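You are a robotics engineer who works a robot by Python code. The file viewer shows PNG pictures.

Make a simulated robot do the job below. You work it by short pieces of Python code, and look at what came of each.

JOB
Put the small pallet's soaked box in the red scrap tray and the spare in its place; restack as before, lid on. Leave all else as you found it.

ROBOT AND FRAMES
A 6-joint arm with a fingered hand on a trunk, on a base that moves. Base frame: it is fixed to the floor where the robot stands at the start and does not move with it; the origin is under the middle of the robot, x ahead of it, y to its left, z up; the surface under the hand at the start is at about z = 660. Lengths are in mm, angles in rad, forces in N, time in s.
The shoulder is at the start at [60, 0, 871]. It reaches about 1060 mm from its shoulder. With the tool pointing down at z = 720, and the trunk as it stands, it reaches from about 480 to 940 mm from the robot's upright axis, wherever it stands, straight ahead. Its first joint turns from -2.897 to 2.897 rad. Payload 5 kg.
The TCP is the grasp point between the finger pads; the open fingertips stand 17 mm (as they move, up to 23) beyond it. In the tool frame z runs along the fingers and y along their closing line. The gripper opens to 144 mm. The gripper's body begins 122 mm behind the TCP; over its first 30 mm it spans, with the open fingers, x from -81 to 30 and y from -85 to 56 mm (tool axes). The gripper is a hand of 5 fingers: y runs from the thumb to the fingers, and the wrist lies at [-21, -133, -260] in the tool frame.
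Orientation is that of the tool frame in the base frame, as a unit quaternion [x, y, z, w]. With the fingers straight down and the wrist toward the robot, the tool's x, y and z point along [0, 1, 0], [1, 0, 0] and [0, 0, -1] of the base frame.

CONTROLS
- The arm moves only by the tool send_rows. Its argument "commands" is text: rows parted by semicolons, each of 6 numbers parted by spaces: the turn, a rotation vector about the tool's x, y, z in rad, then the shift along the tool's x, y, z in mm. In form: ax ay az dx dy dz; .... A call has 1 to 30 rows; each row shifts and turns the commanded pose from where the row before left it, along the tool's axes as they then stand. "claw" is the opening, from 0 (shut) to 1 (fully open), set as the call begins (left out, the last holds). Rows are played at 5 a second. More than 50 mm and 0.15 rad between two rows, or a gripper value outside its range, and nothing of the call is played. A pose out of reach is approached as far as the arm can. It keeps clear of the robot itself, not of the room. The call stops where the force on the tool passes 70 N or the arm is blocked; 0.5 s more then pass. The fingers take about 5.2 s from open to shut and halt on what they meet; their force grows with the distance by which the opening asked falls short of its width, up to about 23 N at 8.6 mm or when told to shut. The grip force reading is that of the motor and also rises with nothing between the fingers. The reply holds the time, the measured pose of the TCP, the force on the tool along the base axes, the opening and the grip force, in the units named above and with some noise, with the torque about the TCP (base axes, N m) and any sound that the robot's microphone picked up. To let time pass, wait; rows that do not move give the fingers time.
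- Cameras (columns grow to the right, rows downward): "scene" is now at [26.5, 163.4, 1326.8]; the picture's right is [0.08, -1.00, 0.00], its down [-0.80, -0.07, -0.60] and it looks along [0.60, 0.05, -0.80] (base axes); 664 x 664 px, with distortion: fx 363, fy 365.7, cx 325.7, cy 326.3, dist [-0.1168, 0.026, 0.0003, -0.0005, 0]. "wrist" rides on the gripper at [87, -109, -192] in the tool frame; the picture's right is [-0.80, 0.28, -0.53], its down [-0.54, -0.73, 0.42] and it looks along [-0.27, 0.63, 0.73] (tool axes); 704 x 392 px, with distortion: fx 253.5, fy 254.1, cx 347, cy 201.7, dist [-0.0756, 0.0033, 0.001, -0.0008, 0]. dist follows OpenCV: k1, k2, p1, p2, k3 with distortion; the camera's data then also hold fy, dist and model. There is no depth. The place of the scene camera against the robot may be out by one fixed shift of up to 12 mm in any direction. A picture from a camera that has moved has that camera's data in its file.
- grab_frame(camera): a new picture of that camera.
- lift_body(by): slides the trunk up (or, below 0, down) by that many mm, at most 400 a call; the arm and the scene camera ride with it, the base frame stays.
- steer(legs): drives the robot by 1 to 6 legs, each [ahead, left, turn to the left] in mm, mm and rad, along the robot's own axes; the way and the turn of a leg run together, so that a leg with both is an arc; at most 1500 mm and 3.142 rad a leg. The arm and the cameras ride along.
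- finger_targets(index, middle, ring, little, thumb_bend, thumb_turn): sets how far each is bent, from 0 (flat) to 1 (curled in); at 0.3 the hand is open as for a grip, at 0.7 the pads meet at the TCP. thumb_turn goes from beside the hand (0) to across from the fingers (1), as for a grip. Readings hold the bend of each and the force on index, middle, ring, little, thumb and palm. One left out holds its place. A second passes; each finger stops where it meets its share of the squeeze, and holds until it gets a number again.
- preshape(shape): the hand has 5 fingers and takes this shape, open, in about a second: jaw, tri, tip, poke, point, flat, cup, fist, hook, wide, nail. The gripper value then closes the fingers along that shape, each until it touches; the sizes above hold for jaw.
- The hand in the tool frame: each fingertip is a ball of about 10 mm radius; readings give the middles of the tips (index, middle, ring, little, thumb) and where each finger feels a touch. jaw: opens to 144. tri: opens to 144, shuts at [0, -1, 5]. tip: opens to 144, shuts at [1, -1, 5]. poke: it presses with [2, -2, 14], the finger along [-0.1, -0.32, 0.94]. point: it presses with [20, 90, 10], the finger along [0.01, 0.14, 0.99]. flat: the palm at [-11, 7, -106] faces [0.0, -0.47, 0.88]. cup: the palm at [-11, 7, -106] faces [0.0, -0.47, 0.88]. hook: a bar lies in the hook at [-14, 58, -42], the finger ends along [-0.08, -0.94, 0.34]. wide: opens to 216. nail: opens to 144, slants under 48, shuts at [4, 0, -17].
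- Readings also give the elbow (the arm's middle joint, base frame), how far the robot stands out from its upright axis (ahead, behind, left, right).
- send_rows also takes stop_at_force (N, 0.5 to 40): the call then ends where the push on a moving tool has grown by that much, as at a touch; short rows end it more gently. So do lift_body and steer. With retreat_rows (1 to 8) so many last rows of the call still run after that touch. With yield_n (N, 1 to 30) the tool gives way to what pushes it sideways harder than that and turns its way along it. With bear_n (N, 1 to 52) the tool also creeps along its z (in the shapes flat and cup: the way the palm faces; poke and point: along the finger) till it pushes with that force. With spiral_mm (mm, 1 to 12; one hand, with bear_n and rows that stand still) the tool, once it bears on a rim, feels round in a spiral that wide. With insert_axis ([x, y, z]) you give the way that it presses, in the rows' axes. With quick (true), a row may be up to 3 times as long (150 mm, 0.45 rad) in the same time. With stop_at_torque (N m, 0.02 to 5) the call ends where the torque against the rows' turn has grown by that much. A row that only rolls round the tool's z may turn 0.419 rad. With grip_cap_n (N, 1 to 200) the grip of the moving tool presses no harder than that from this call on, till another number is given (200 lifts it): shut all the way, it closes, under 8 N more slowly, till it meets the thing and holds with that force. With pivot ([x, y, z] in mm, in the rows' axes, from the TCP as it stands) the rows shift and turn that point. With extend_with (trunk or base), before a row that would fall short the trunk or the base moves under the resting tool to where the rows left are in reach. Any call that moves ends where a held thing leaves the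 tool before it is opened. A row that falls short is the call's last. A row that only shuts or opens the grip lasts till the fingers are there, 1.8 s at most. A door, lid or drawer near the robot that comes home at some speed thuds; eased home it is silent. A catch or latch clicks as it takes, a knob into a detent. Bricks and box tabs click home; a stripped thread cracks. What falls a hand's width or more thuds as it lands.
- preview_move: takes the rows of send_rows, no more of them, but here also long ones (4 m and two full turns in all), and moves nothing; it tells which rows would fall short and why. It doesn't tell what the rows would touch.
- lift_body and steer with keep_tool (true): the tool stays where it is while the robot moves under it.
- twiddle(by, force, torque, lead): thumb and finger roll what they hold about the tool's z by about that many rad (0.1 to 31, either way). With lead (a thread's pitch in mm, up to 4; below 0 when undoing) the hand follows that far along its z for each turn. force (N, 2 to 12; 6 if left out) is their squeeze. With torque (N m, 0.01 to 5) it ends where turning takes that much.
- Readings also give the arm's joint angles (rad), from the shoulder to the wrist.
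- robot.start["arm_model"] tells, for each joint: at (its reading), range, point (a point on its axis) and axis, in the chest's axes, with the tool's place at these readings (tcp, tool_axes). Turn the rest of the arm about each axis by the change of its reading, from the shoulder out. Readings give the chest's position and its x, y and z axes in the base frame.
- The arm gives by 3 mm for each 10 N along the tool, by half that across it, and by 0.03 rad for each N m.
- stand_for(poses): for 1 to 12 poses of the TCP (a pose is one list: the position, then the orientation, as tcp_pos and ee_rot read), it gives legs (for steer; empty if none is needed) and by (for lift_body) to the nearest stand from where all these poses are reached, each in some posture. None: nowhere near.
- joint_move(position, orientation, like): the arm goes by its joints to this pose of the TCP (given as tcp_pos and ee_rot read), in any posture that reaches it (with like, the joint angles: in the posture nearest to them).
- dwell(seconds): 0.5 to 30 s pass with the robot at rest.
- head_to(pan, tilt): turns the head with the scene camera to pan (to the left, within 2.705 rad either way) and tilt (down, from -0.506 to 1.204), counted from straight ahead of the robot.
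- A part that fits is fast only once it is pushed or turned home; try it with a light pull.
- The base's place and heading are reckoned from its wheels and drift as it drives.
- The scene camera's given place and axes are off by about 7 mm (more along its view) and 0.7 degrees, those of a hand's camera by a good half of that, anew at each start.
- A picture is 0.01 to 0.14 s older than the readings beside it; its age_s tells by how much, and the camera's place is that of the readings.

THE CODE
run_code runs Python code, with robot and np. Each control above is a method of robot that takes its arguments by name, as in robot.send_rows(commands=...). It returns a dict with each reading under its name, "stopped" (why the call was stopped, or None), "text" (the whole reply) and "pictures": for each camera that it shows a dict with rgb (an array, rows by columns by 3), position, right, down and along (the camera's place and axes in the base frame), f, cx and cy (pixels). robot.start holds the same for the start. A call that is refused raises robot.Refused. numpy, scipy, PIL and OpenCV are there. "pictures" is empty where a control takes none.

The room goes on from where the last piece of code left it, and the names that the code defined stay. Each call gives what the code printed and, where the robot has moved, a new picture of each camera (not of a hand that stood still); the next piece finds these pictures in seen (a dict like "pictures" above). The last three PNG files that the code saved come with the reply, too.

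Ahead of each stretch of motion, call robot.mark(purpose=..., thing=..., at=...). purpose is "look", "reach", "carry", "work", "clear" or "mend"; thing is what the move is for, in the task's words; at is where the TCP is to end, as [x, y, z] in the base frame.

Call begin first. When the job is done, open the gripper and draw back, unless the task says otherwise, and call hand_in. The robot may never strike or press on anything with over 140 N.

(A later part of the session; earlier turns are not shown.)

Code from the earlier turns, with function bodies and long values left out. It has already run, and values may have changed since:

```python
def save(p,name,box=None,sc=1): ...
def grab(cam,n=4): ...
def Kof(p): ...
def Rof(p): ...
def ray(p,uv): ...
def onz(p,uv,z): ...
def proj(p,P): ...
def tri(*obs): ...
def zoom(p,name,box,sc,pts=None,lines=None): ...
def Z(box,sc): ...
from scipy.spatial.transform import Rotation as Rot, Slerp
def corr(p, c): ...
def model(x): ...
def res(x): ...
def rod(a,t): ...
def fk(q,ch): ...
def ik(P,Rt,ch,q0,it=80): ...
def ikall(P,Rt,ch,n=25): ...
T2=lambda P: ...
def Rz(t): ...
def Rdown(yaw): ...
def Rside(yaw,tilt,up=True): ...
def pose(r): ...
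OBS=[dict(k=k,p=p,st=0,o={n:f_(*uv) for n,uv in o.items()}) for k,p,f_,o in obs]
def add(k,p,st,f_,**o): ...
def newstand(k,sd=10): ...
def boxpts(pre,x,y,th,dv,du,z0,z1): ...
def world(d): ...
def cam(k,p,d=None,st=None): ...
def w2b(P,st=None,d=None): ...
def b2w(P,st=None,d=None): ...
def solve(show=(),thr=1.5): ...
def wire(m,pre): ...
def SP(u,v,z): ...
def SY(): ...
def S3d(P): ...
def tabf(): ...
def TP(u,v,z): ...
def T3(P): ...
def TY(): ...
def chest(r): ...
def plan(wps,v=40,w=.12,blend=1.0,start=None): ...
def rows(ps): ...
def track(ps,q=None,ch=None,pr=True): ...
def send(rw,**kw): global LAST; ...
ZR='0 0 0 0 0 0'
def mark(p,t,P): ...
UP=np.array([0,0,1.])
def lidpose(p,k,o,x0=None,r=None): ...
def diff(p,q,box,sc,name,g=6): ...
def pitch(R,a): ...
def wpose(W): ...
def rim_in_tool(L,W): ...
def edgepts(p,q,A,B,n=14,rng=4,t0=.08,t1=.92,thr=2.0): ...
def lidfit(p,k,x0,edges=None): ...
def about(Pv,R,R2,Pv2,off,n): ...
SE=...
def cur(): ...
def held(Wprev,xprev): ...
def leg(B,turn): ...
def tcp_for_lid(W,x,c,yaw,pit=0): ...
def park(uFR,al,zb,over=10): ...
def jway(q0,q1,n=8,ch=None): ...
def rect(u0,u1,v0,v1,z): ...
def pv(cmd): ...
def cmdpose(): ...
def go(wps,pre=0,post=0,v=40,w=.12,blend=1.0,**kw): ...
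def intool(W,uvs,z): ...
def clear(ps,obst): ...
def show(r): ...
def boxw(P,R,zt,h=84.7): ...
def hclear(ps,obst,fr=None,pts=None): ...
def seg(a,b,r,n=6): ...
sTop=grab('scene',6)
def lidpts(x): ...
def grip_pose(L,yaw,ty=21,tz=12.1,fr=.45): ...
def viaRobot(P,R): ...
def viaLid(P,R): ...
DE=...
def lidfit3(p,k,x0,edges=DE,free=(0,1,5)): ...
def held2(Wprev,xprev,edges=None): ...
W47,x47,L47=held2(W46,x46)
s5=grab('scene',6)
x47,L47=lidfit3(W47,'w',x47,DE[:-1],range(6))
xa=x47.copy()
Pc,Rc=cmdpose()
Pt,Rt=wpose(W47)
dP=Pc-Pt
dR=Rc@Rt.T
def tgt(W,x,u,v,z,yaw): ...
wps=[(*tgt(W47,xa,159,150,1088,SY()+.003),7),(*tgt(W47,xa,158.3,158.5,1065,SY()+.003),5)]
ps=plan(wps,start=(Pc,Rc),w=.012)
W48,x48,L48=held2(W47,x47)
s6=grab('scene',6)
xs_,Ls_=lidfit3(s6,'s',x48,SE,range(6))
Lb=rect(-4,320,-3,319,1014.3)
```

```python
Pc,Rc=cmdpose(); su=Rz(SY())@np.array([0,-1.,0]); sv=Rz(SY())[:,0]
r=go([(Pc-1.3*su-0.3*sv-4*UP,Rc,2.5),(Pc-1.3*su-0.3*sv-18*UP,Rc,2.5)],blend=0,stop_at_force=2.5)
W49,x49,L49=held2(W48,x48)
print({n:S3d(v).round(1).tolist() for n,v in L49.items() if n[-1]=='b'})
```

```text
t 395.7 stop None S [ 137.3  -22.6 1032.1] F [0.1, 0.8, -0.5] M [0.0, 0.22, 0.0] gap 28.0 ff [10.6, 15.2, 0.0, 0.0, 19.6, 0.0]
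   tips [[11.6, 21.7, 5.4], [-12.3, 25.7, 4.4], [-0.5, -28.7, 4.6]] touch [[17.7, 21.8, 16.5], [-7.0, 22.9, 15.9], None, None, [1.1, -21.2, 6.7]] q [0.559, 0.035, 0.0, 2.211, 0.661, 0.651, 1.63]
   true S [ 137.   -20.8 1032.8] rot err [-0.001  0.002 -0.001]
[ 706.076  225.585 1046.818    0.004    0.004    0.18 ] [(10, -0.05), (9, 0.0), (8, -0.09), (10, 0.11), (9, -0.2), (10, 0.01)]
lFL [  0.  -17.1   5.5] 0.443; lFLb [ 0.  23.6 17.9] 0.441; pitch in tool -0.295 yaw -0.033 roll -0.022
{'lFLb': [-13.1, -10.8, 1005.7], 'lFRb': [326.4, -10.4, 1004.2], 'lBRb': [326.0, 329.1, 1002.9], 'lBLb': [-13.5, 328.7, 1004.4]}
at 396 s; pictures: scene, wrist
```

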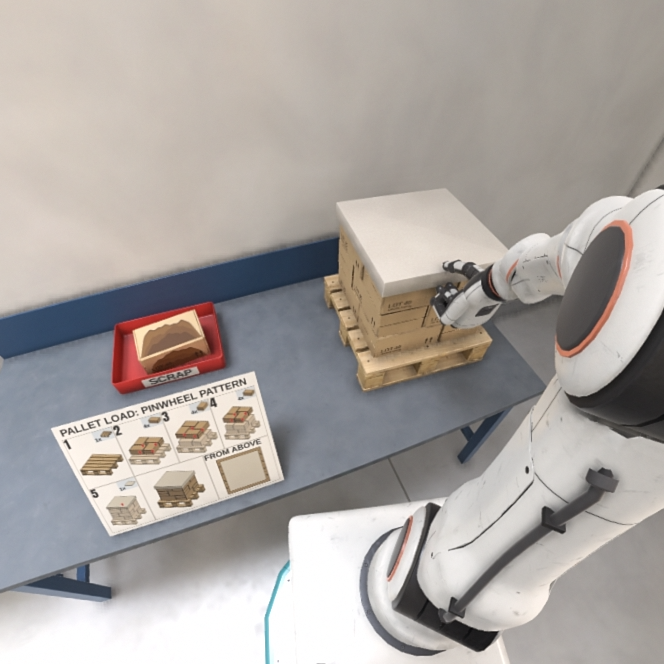

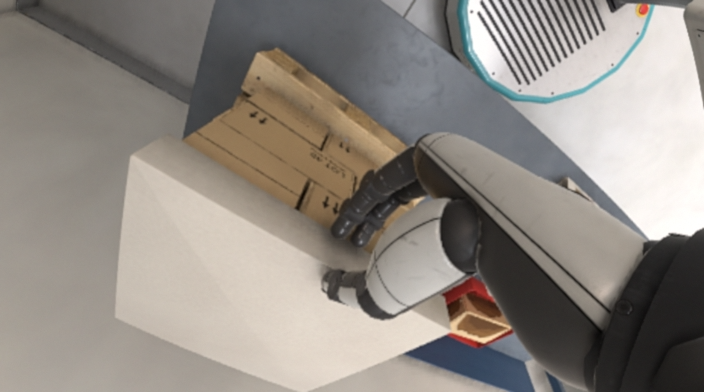

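```python
Pc,Rc=cmdpose()
r=go([(Pc+1.5*su-24*UP,Rc,4),(Pc+1.5*su-33*UP,Rc,2)],blend=0,stop_at_force=4)
W50,x50,L50=held2(W49,x49)
print({n:S3d(v).round(1).tolist() for n,v in L50.items() if n[-1]!='b'})
```

```text
t 398.3 stop None S [ 140.1  -21.4 1000.4] F [0.3, -0.4, 0.5] M [0.01, 0.06, 0.02] gap 28.5 ff [11.1, 14.4, 0.1, 0.0, 22.2, 0.1]
   tips [[13.3, 22.3, 4.4], [-12.3, 25.7, 4.4], [-0.1, -27.1, 4.6]] touch [[18.6, 22.1, 16.6], [-7.1, 23.4, 15.9], None, None, [1.5, -20.5, 7.5]] q [0.56, 0.098, 0.0, 2.232, 0.792, 0.59, 1.513]
   true S [ 138.9  -19.5 1000.5] rot err [ 0.    -0.002 -0.   ]
[ 707.483  223.438 1016.142    0.004   -0.006    0.178] [(10, -0.01), (9, 0.09), (8, -0.07), (10, 0.12), (10, -0.19), (10, 0.03)]
lFL [  0.  -17.1   5.3] 0.443; lFLb [ 0.  23.6 17.9] 0.441; pitch in tool -0.3 yaw -0.029 roll -0.022
{'lFL': [-11.0, -9.2, 1015.9], 'lFR': [328.5, -9.7, 1014.5], 'lBR': [329.0, 329.8, 1016.4], 'lBL': [-10.5, 330.3, 1017.8]}
at 398 s; pictures: scene, wrist
```

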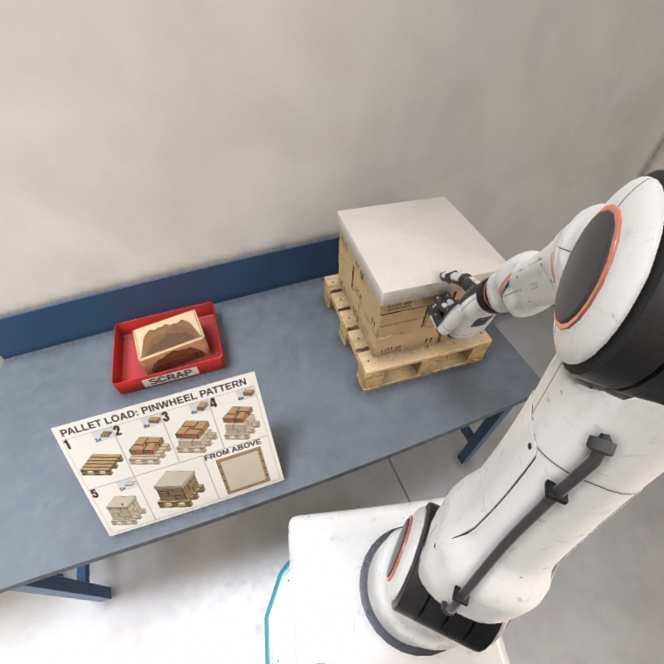

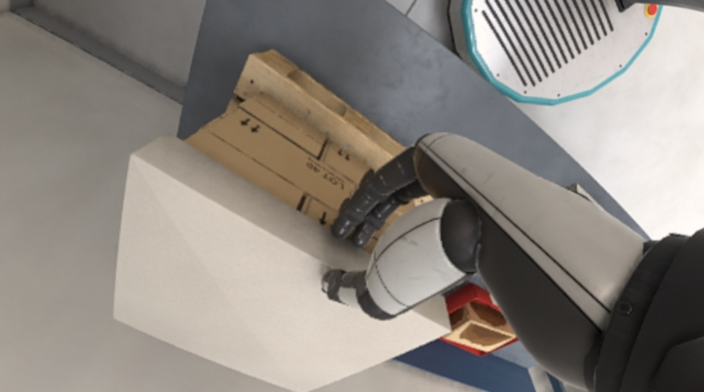

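```python
Pc,Rc=cmdpose()
wps=[(Pc-30*sv+4*UP,Rc,8),(Pc-115*sv+70*UP+50*su,Rc,25)]
ps=plan(wps,start=(Pc,Rc)); Q=track(ps)
t=robot.preview_move(commands='; '.join(rows(ps)[:30]))['text']; print(t[:60]); assert t.startswith('every')
mark('clear','lid',wps[-1][0])
r=send(['0 0 0 0 0.5 0']+[ZR]*6,claw=.46)
if max(r['finger forces'])<1.0:
    r=go(wps)
s7=grab('scene',6); W51=grab('wrist',4)
xs_,Ls_=lidfit3(s7,'s',x50,[('lBL','lBR',.05,.95),('lBL','lFL',.05,.95),('lFL','lFR',.03,.6),('lFLb','lFRb',.03,.6),('lBR','lFR',.05,.7),('lBLb','lFLb',.1,.95)],range(6))
print({n:S3d(v).round(1).tolist() for n,v in Ls_.items() if n[-1]!='b'})
x51,L51=lidfit3(W51,'w',x50,[('lFR','lBR',.05,.95),('lBR','lBL',.05,.95),('lBL','lFL',.05,.6),('lFR','lFL',.03,.6),('lFRb','lFLb',.03,.6)],range(6))
print({n:S3d(v).round(1).tolist() for n,v in L51.items() if n[-1]!='b'})
zoom(s7,'a.png',(300,170,540,410),5); zoom(s7,'b.png',(30,280,310,550),4); zoom(OBS[3]['p'],'c.png',(0,100,664,560),2)
```

```text
11 rows; err 0.0 max step 0.07 min [ 0.56 -0.1   2.23  0.53  0.59  1.37] max [0.88 0.1  2.29 0.79 0.95 1.51] end [ 0.88 -0.1   2.25  0.53  0.95  1.37]
every row is in reach
fingertips at the last pose, as now be
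t 400.9 stop None S [ 140.3  -21.9 1000. ] F [0.3, 0.6, 0.4] M [-0.02, -0.01, 0.05] gap 66.5 ff [0.0, 0.0, 0.0, 0.0, 0.1, 0.1]
   tips [[13.4, 43.2, 7.2], [-12.4, 42.9, 5.2], [0.2, -44.5, 3.4]] touch None q [0.562, 0.098, 0.0, 2.234, 0.796, 0.59, 1.508]
t 404.1 stop None S [ 187.5 -135.  1069.7] F [-0.5, 0.3, -0.6] M [-0.01, -0.02, 0.02] gap 66.5 ff [0.0, 0.0, 0.0, 0.0, 0.1, 0.1]
   tips [[13.4, 43.2, 7.2], [-12.4, 42.9, 5.2], [0.2, -44.5, 3.4]] touch None q [0.874, -0.108, 0.0, 2.262, 0.532, 0.944, 1.368]
   true S [ 189.3 -133.7 1068.2] rot err [-0.001  0.001 -0.002]
[ 704.861  223.649 1017.327   -0.003   -0.003    0.171] [(10, -0.02), (10, -0.35), (10, -0.21), (10, 0.19), (10, 0.05), (10, 0.75)]
{'lFL': [-12.9, -10.6, 1016.2], 'lFR': [326.7, -13.4, 1017.4], 'lBR': [329.5, 326.1, 1018.4], 'lBL': [-10.0, 329.0, 1017.3]}
[ 705.895  220.899 1014.741    0.004    0.001    0.172] [(10, -0.03), (10, -0.01), (10, -0.05), (10, 0.09), (10, -0.21)]
{'lFL': [-9.8, -10.2, 1015.6], 'lFR': [329.8, -12.7, 1014.3], 'lBR': [332.2, 326.8, 1013.9], 'lBL': [-7.3, 329.3, 1015.2]}
at 404 s; pictures: scene, wrist, a.png, b.png, c.png
```

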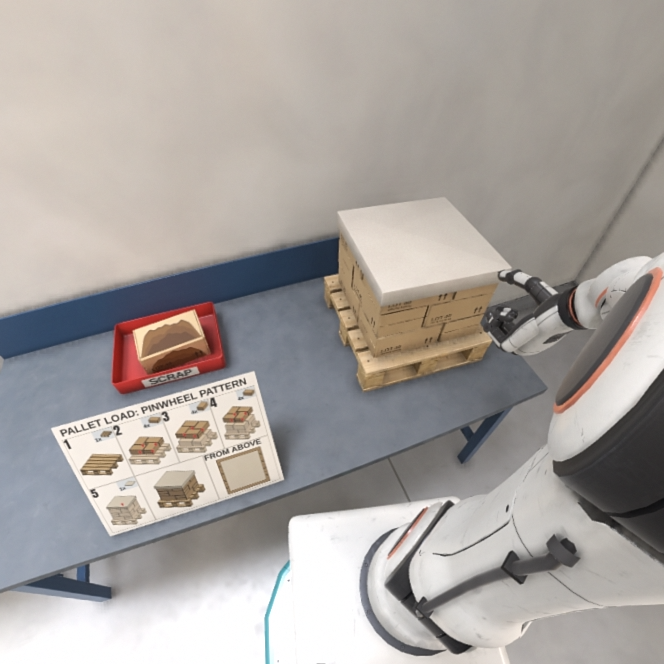

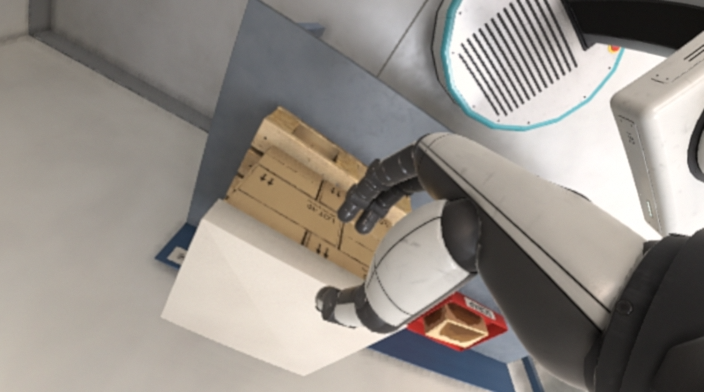

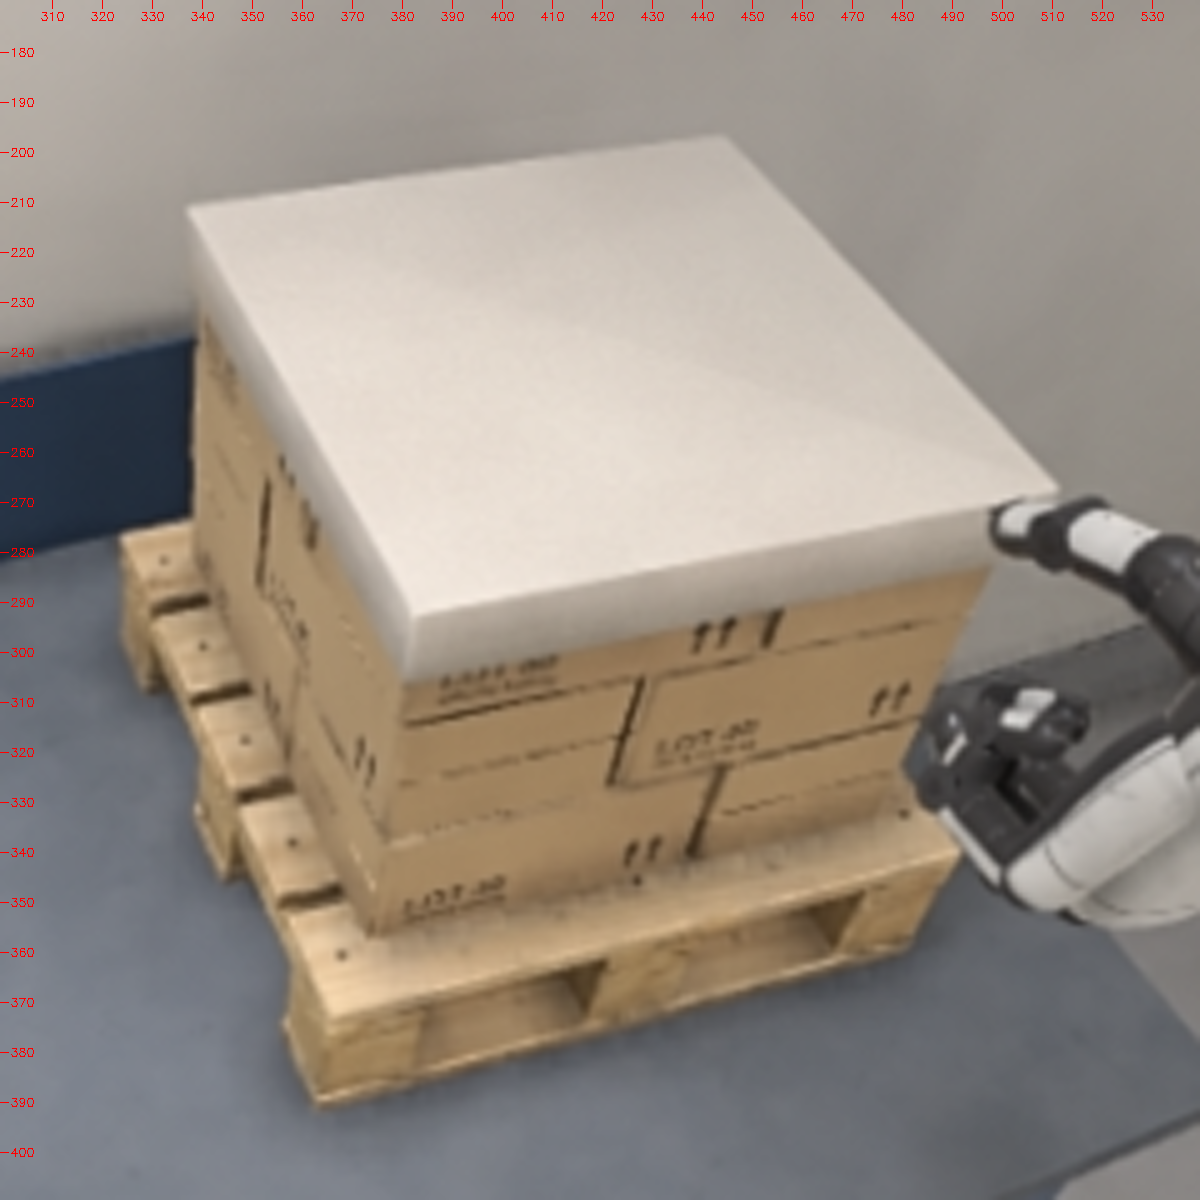

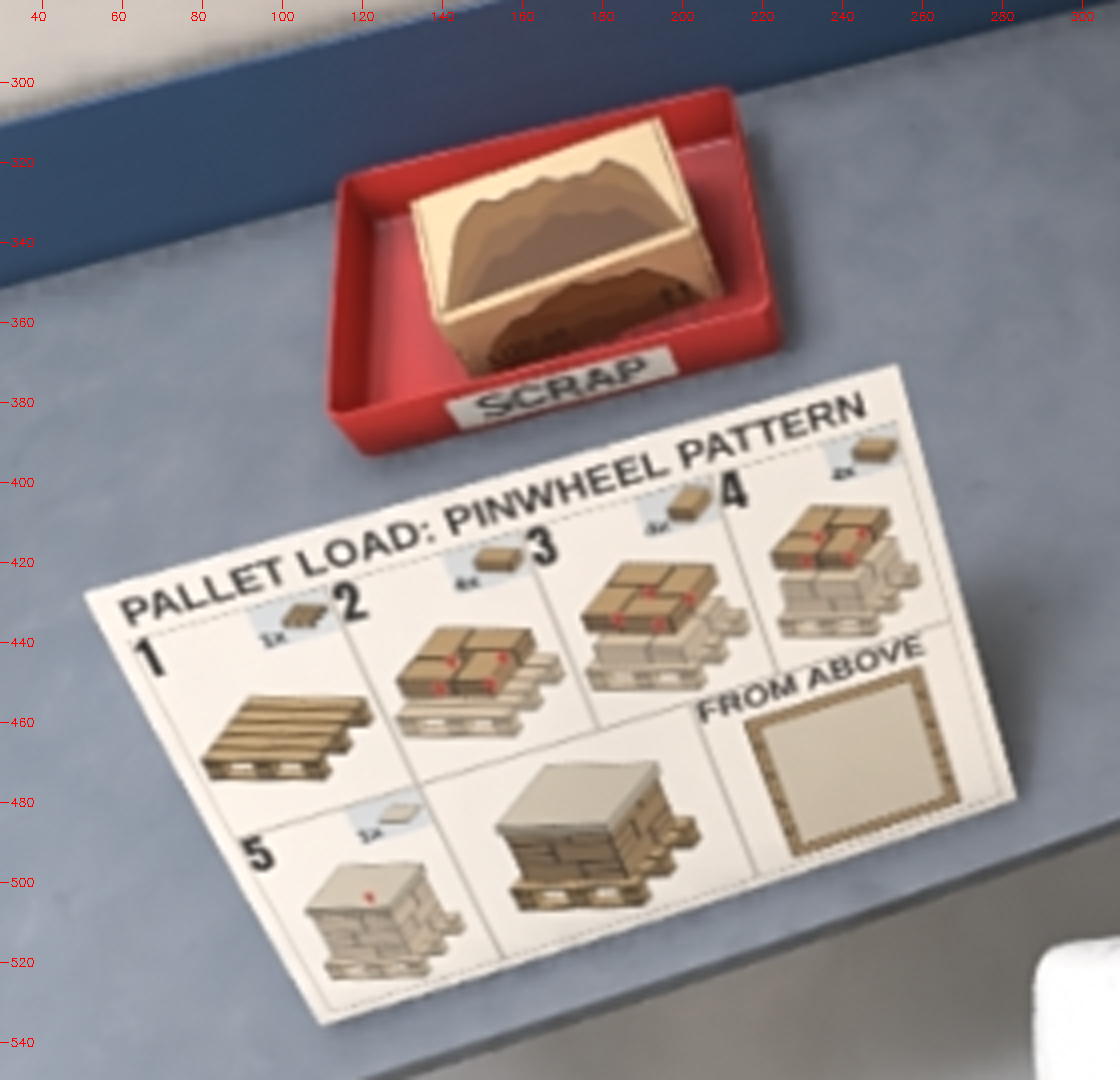

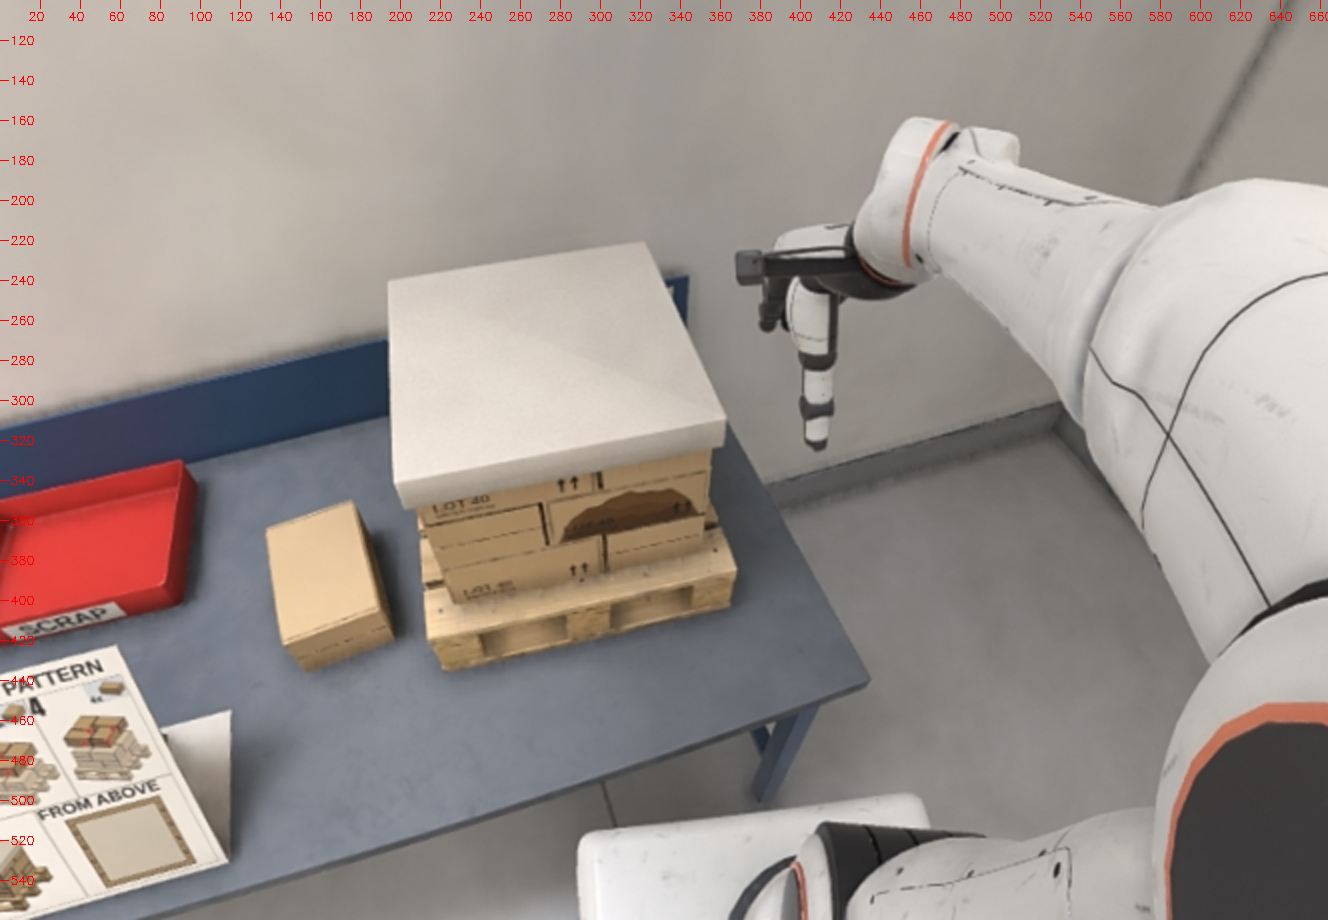

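```python
Pc,Rc=cmdpose(); wps=[(Pc-25*sv+45*UP+25*su,Rc,6)]
ps=plan(wps,start=(Pc,Rc)); t=robot.preview_move(commands='; '.join(rows(ps)))['text']; print(t[:40]); assert t.startswith('every')
mark('clear','lid',wps[0][0])
r=go(wps,claw=1.0)
```

```text
every row is in reach
fingertips at the 
t 407.0 stop None S [ 214.  -160.5 1113.2] F [-0.1, 0.4, 1.0] M [0.02, 0.03, 0.0] gap 142.9 ff [0.1, 0.0, 0.0, 0.1, 0.0, 0.0]
   tips [[13.7, 81.2, 4.5], [-13.2, 81.8, 6.0], [0.1, -82.7, 3.5]] touch None q [0.969, -0.131, 0.0, 2.166, 0.414, 1.115, 1.346]
   true S [ 214.9 -160.3 1114.2] rot err [-0.001 -0.001 -0.001]
at 407 s; pictures: scene, wrist
```

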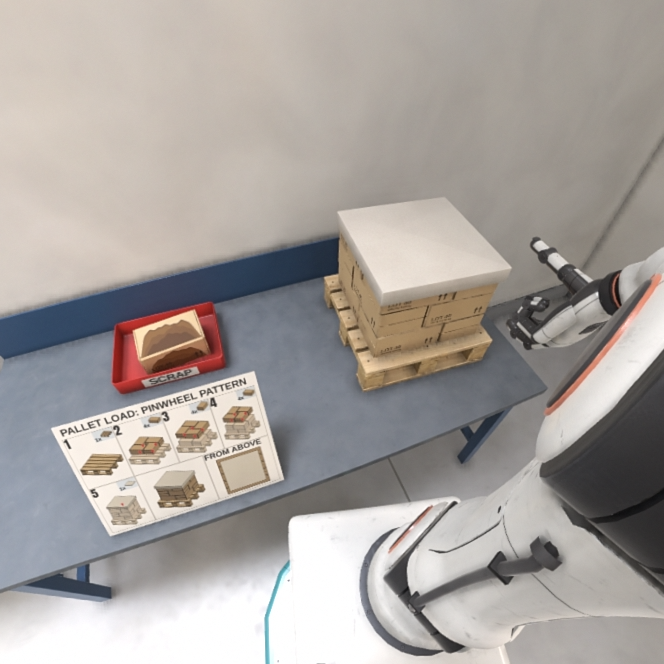

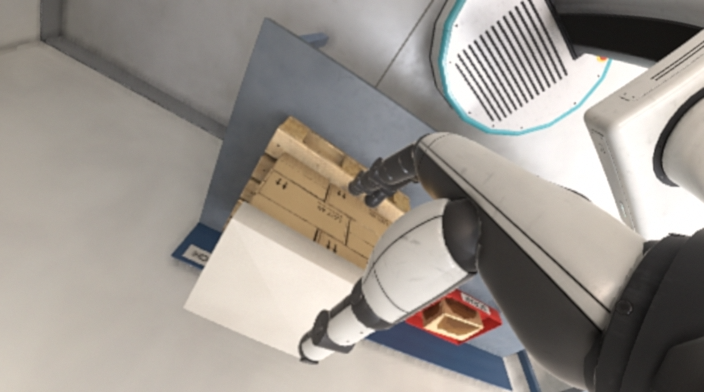

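Request:
hand_in()

```text
Handed in.
```

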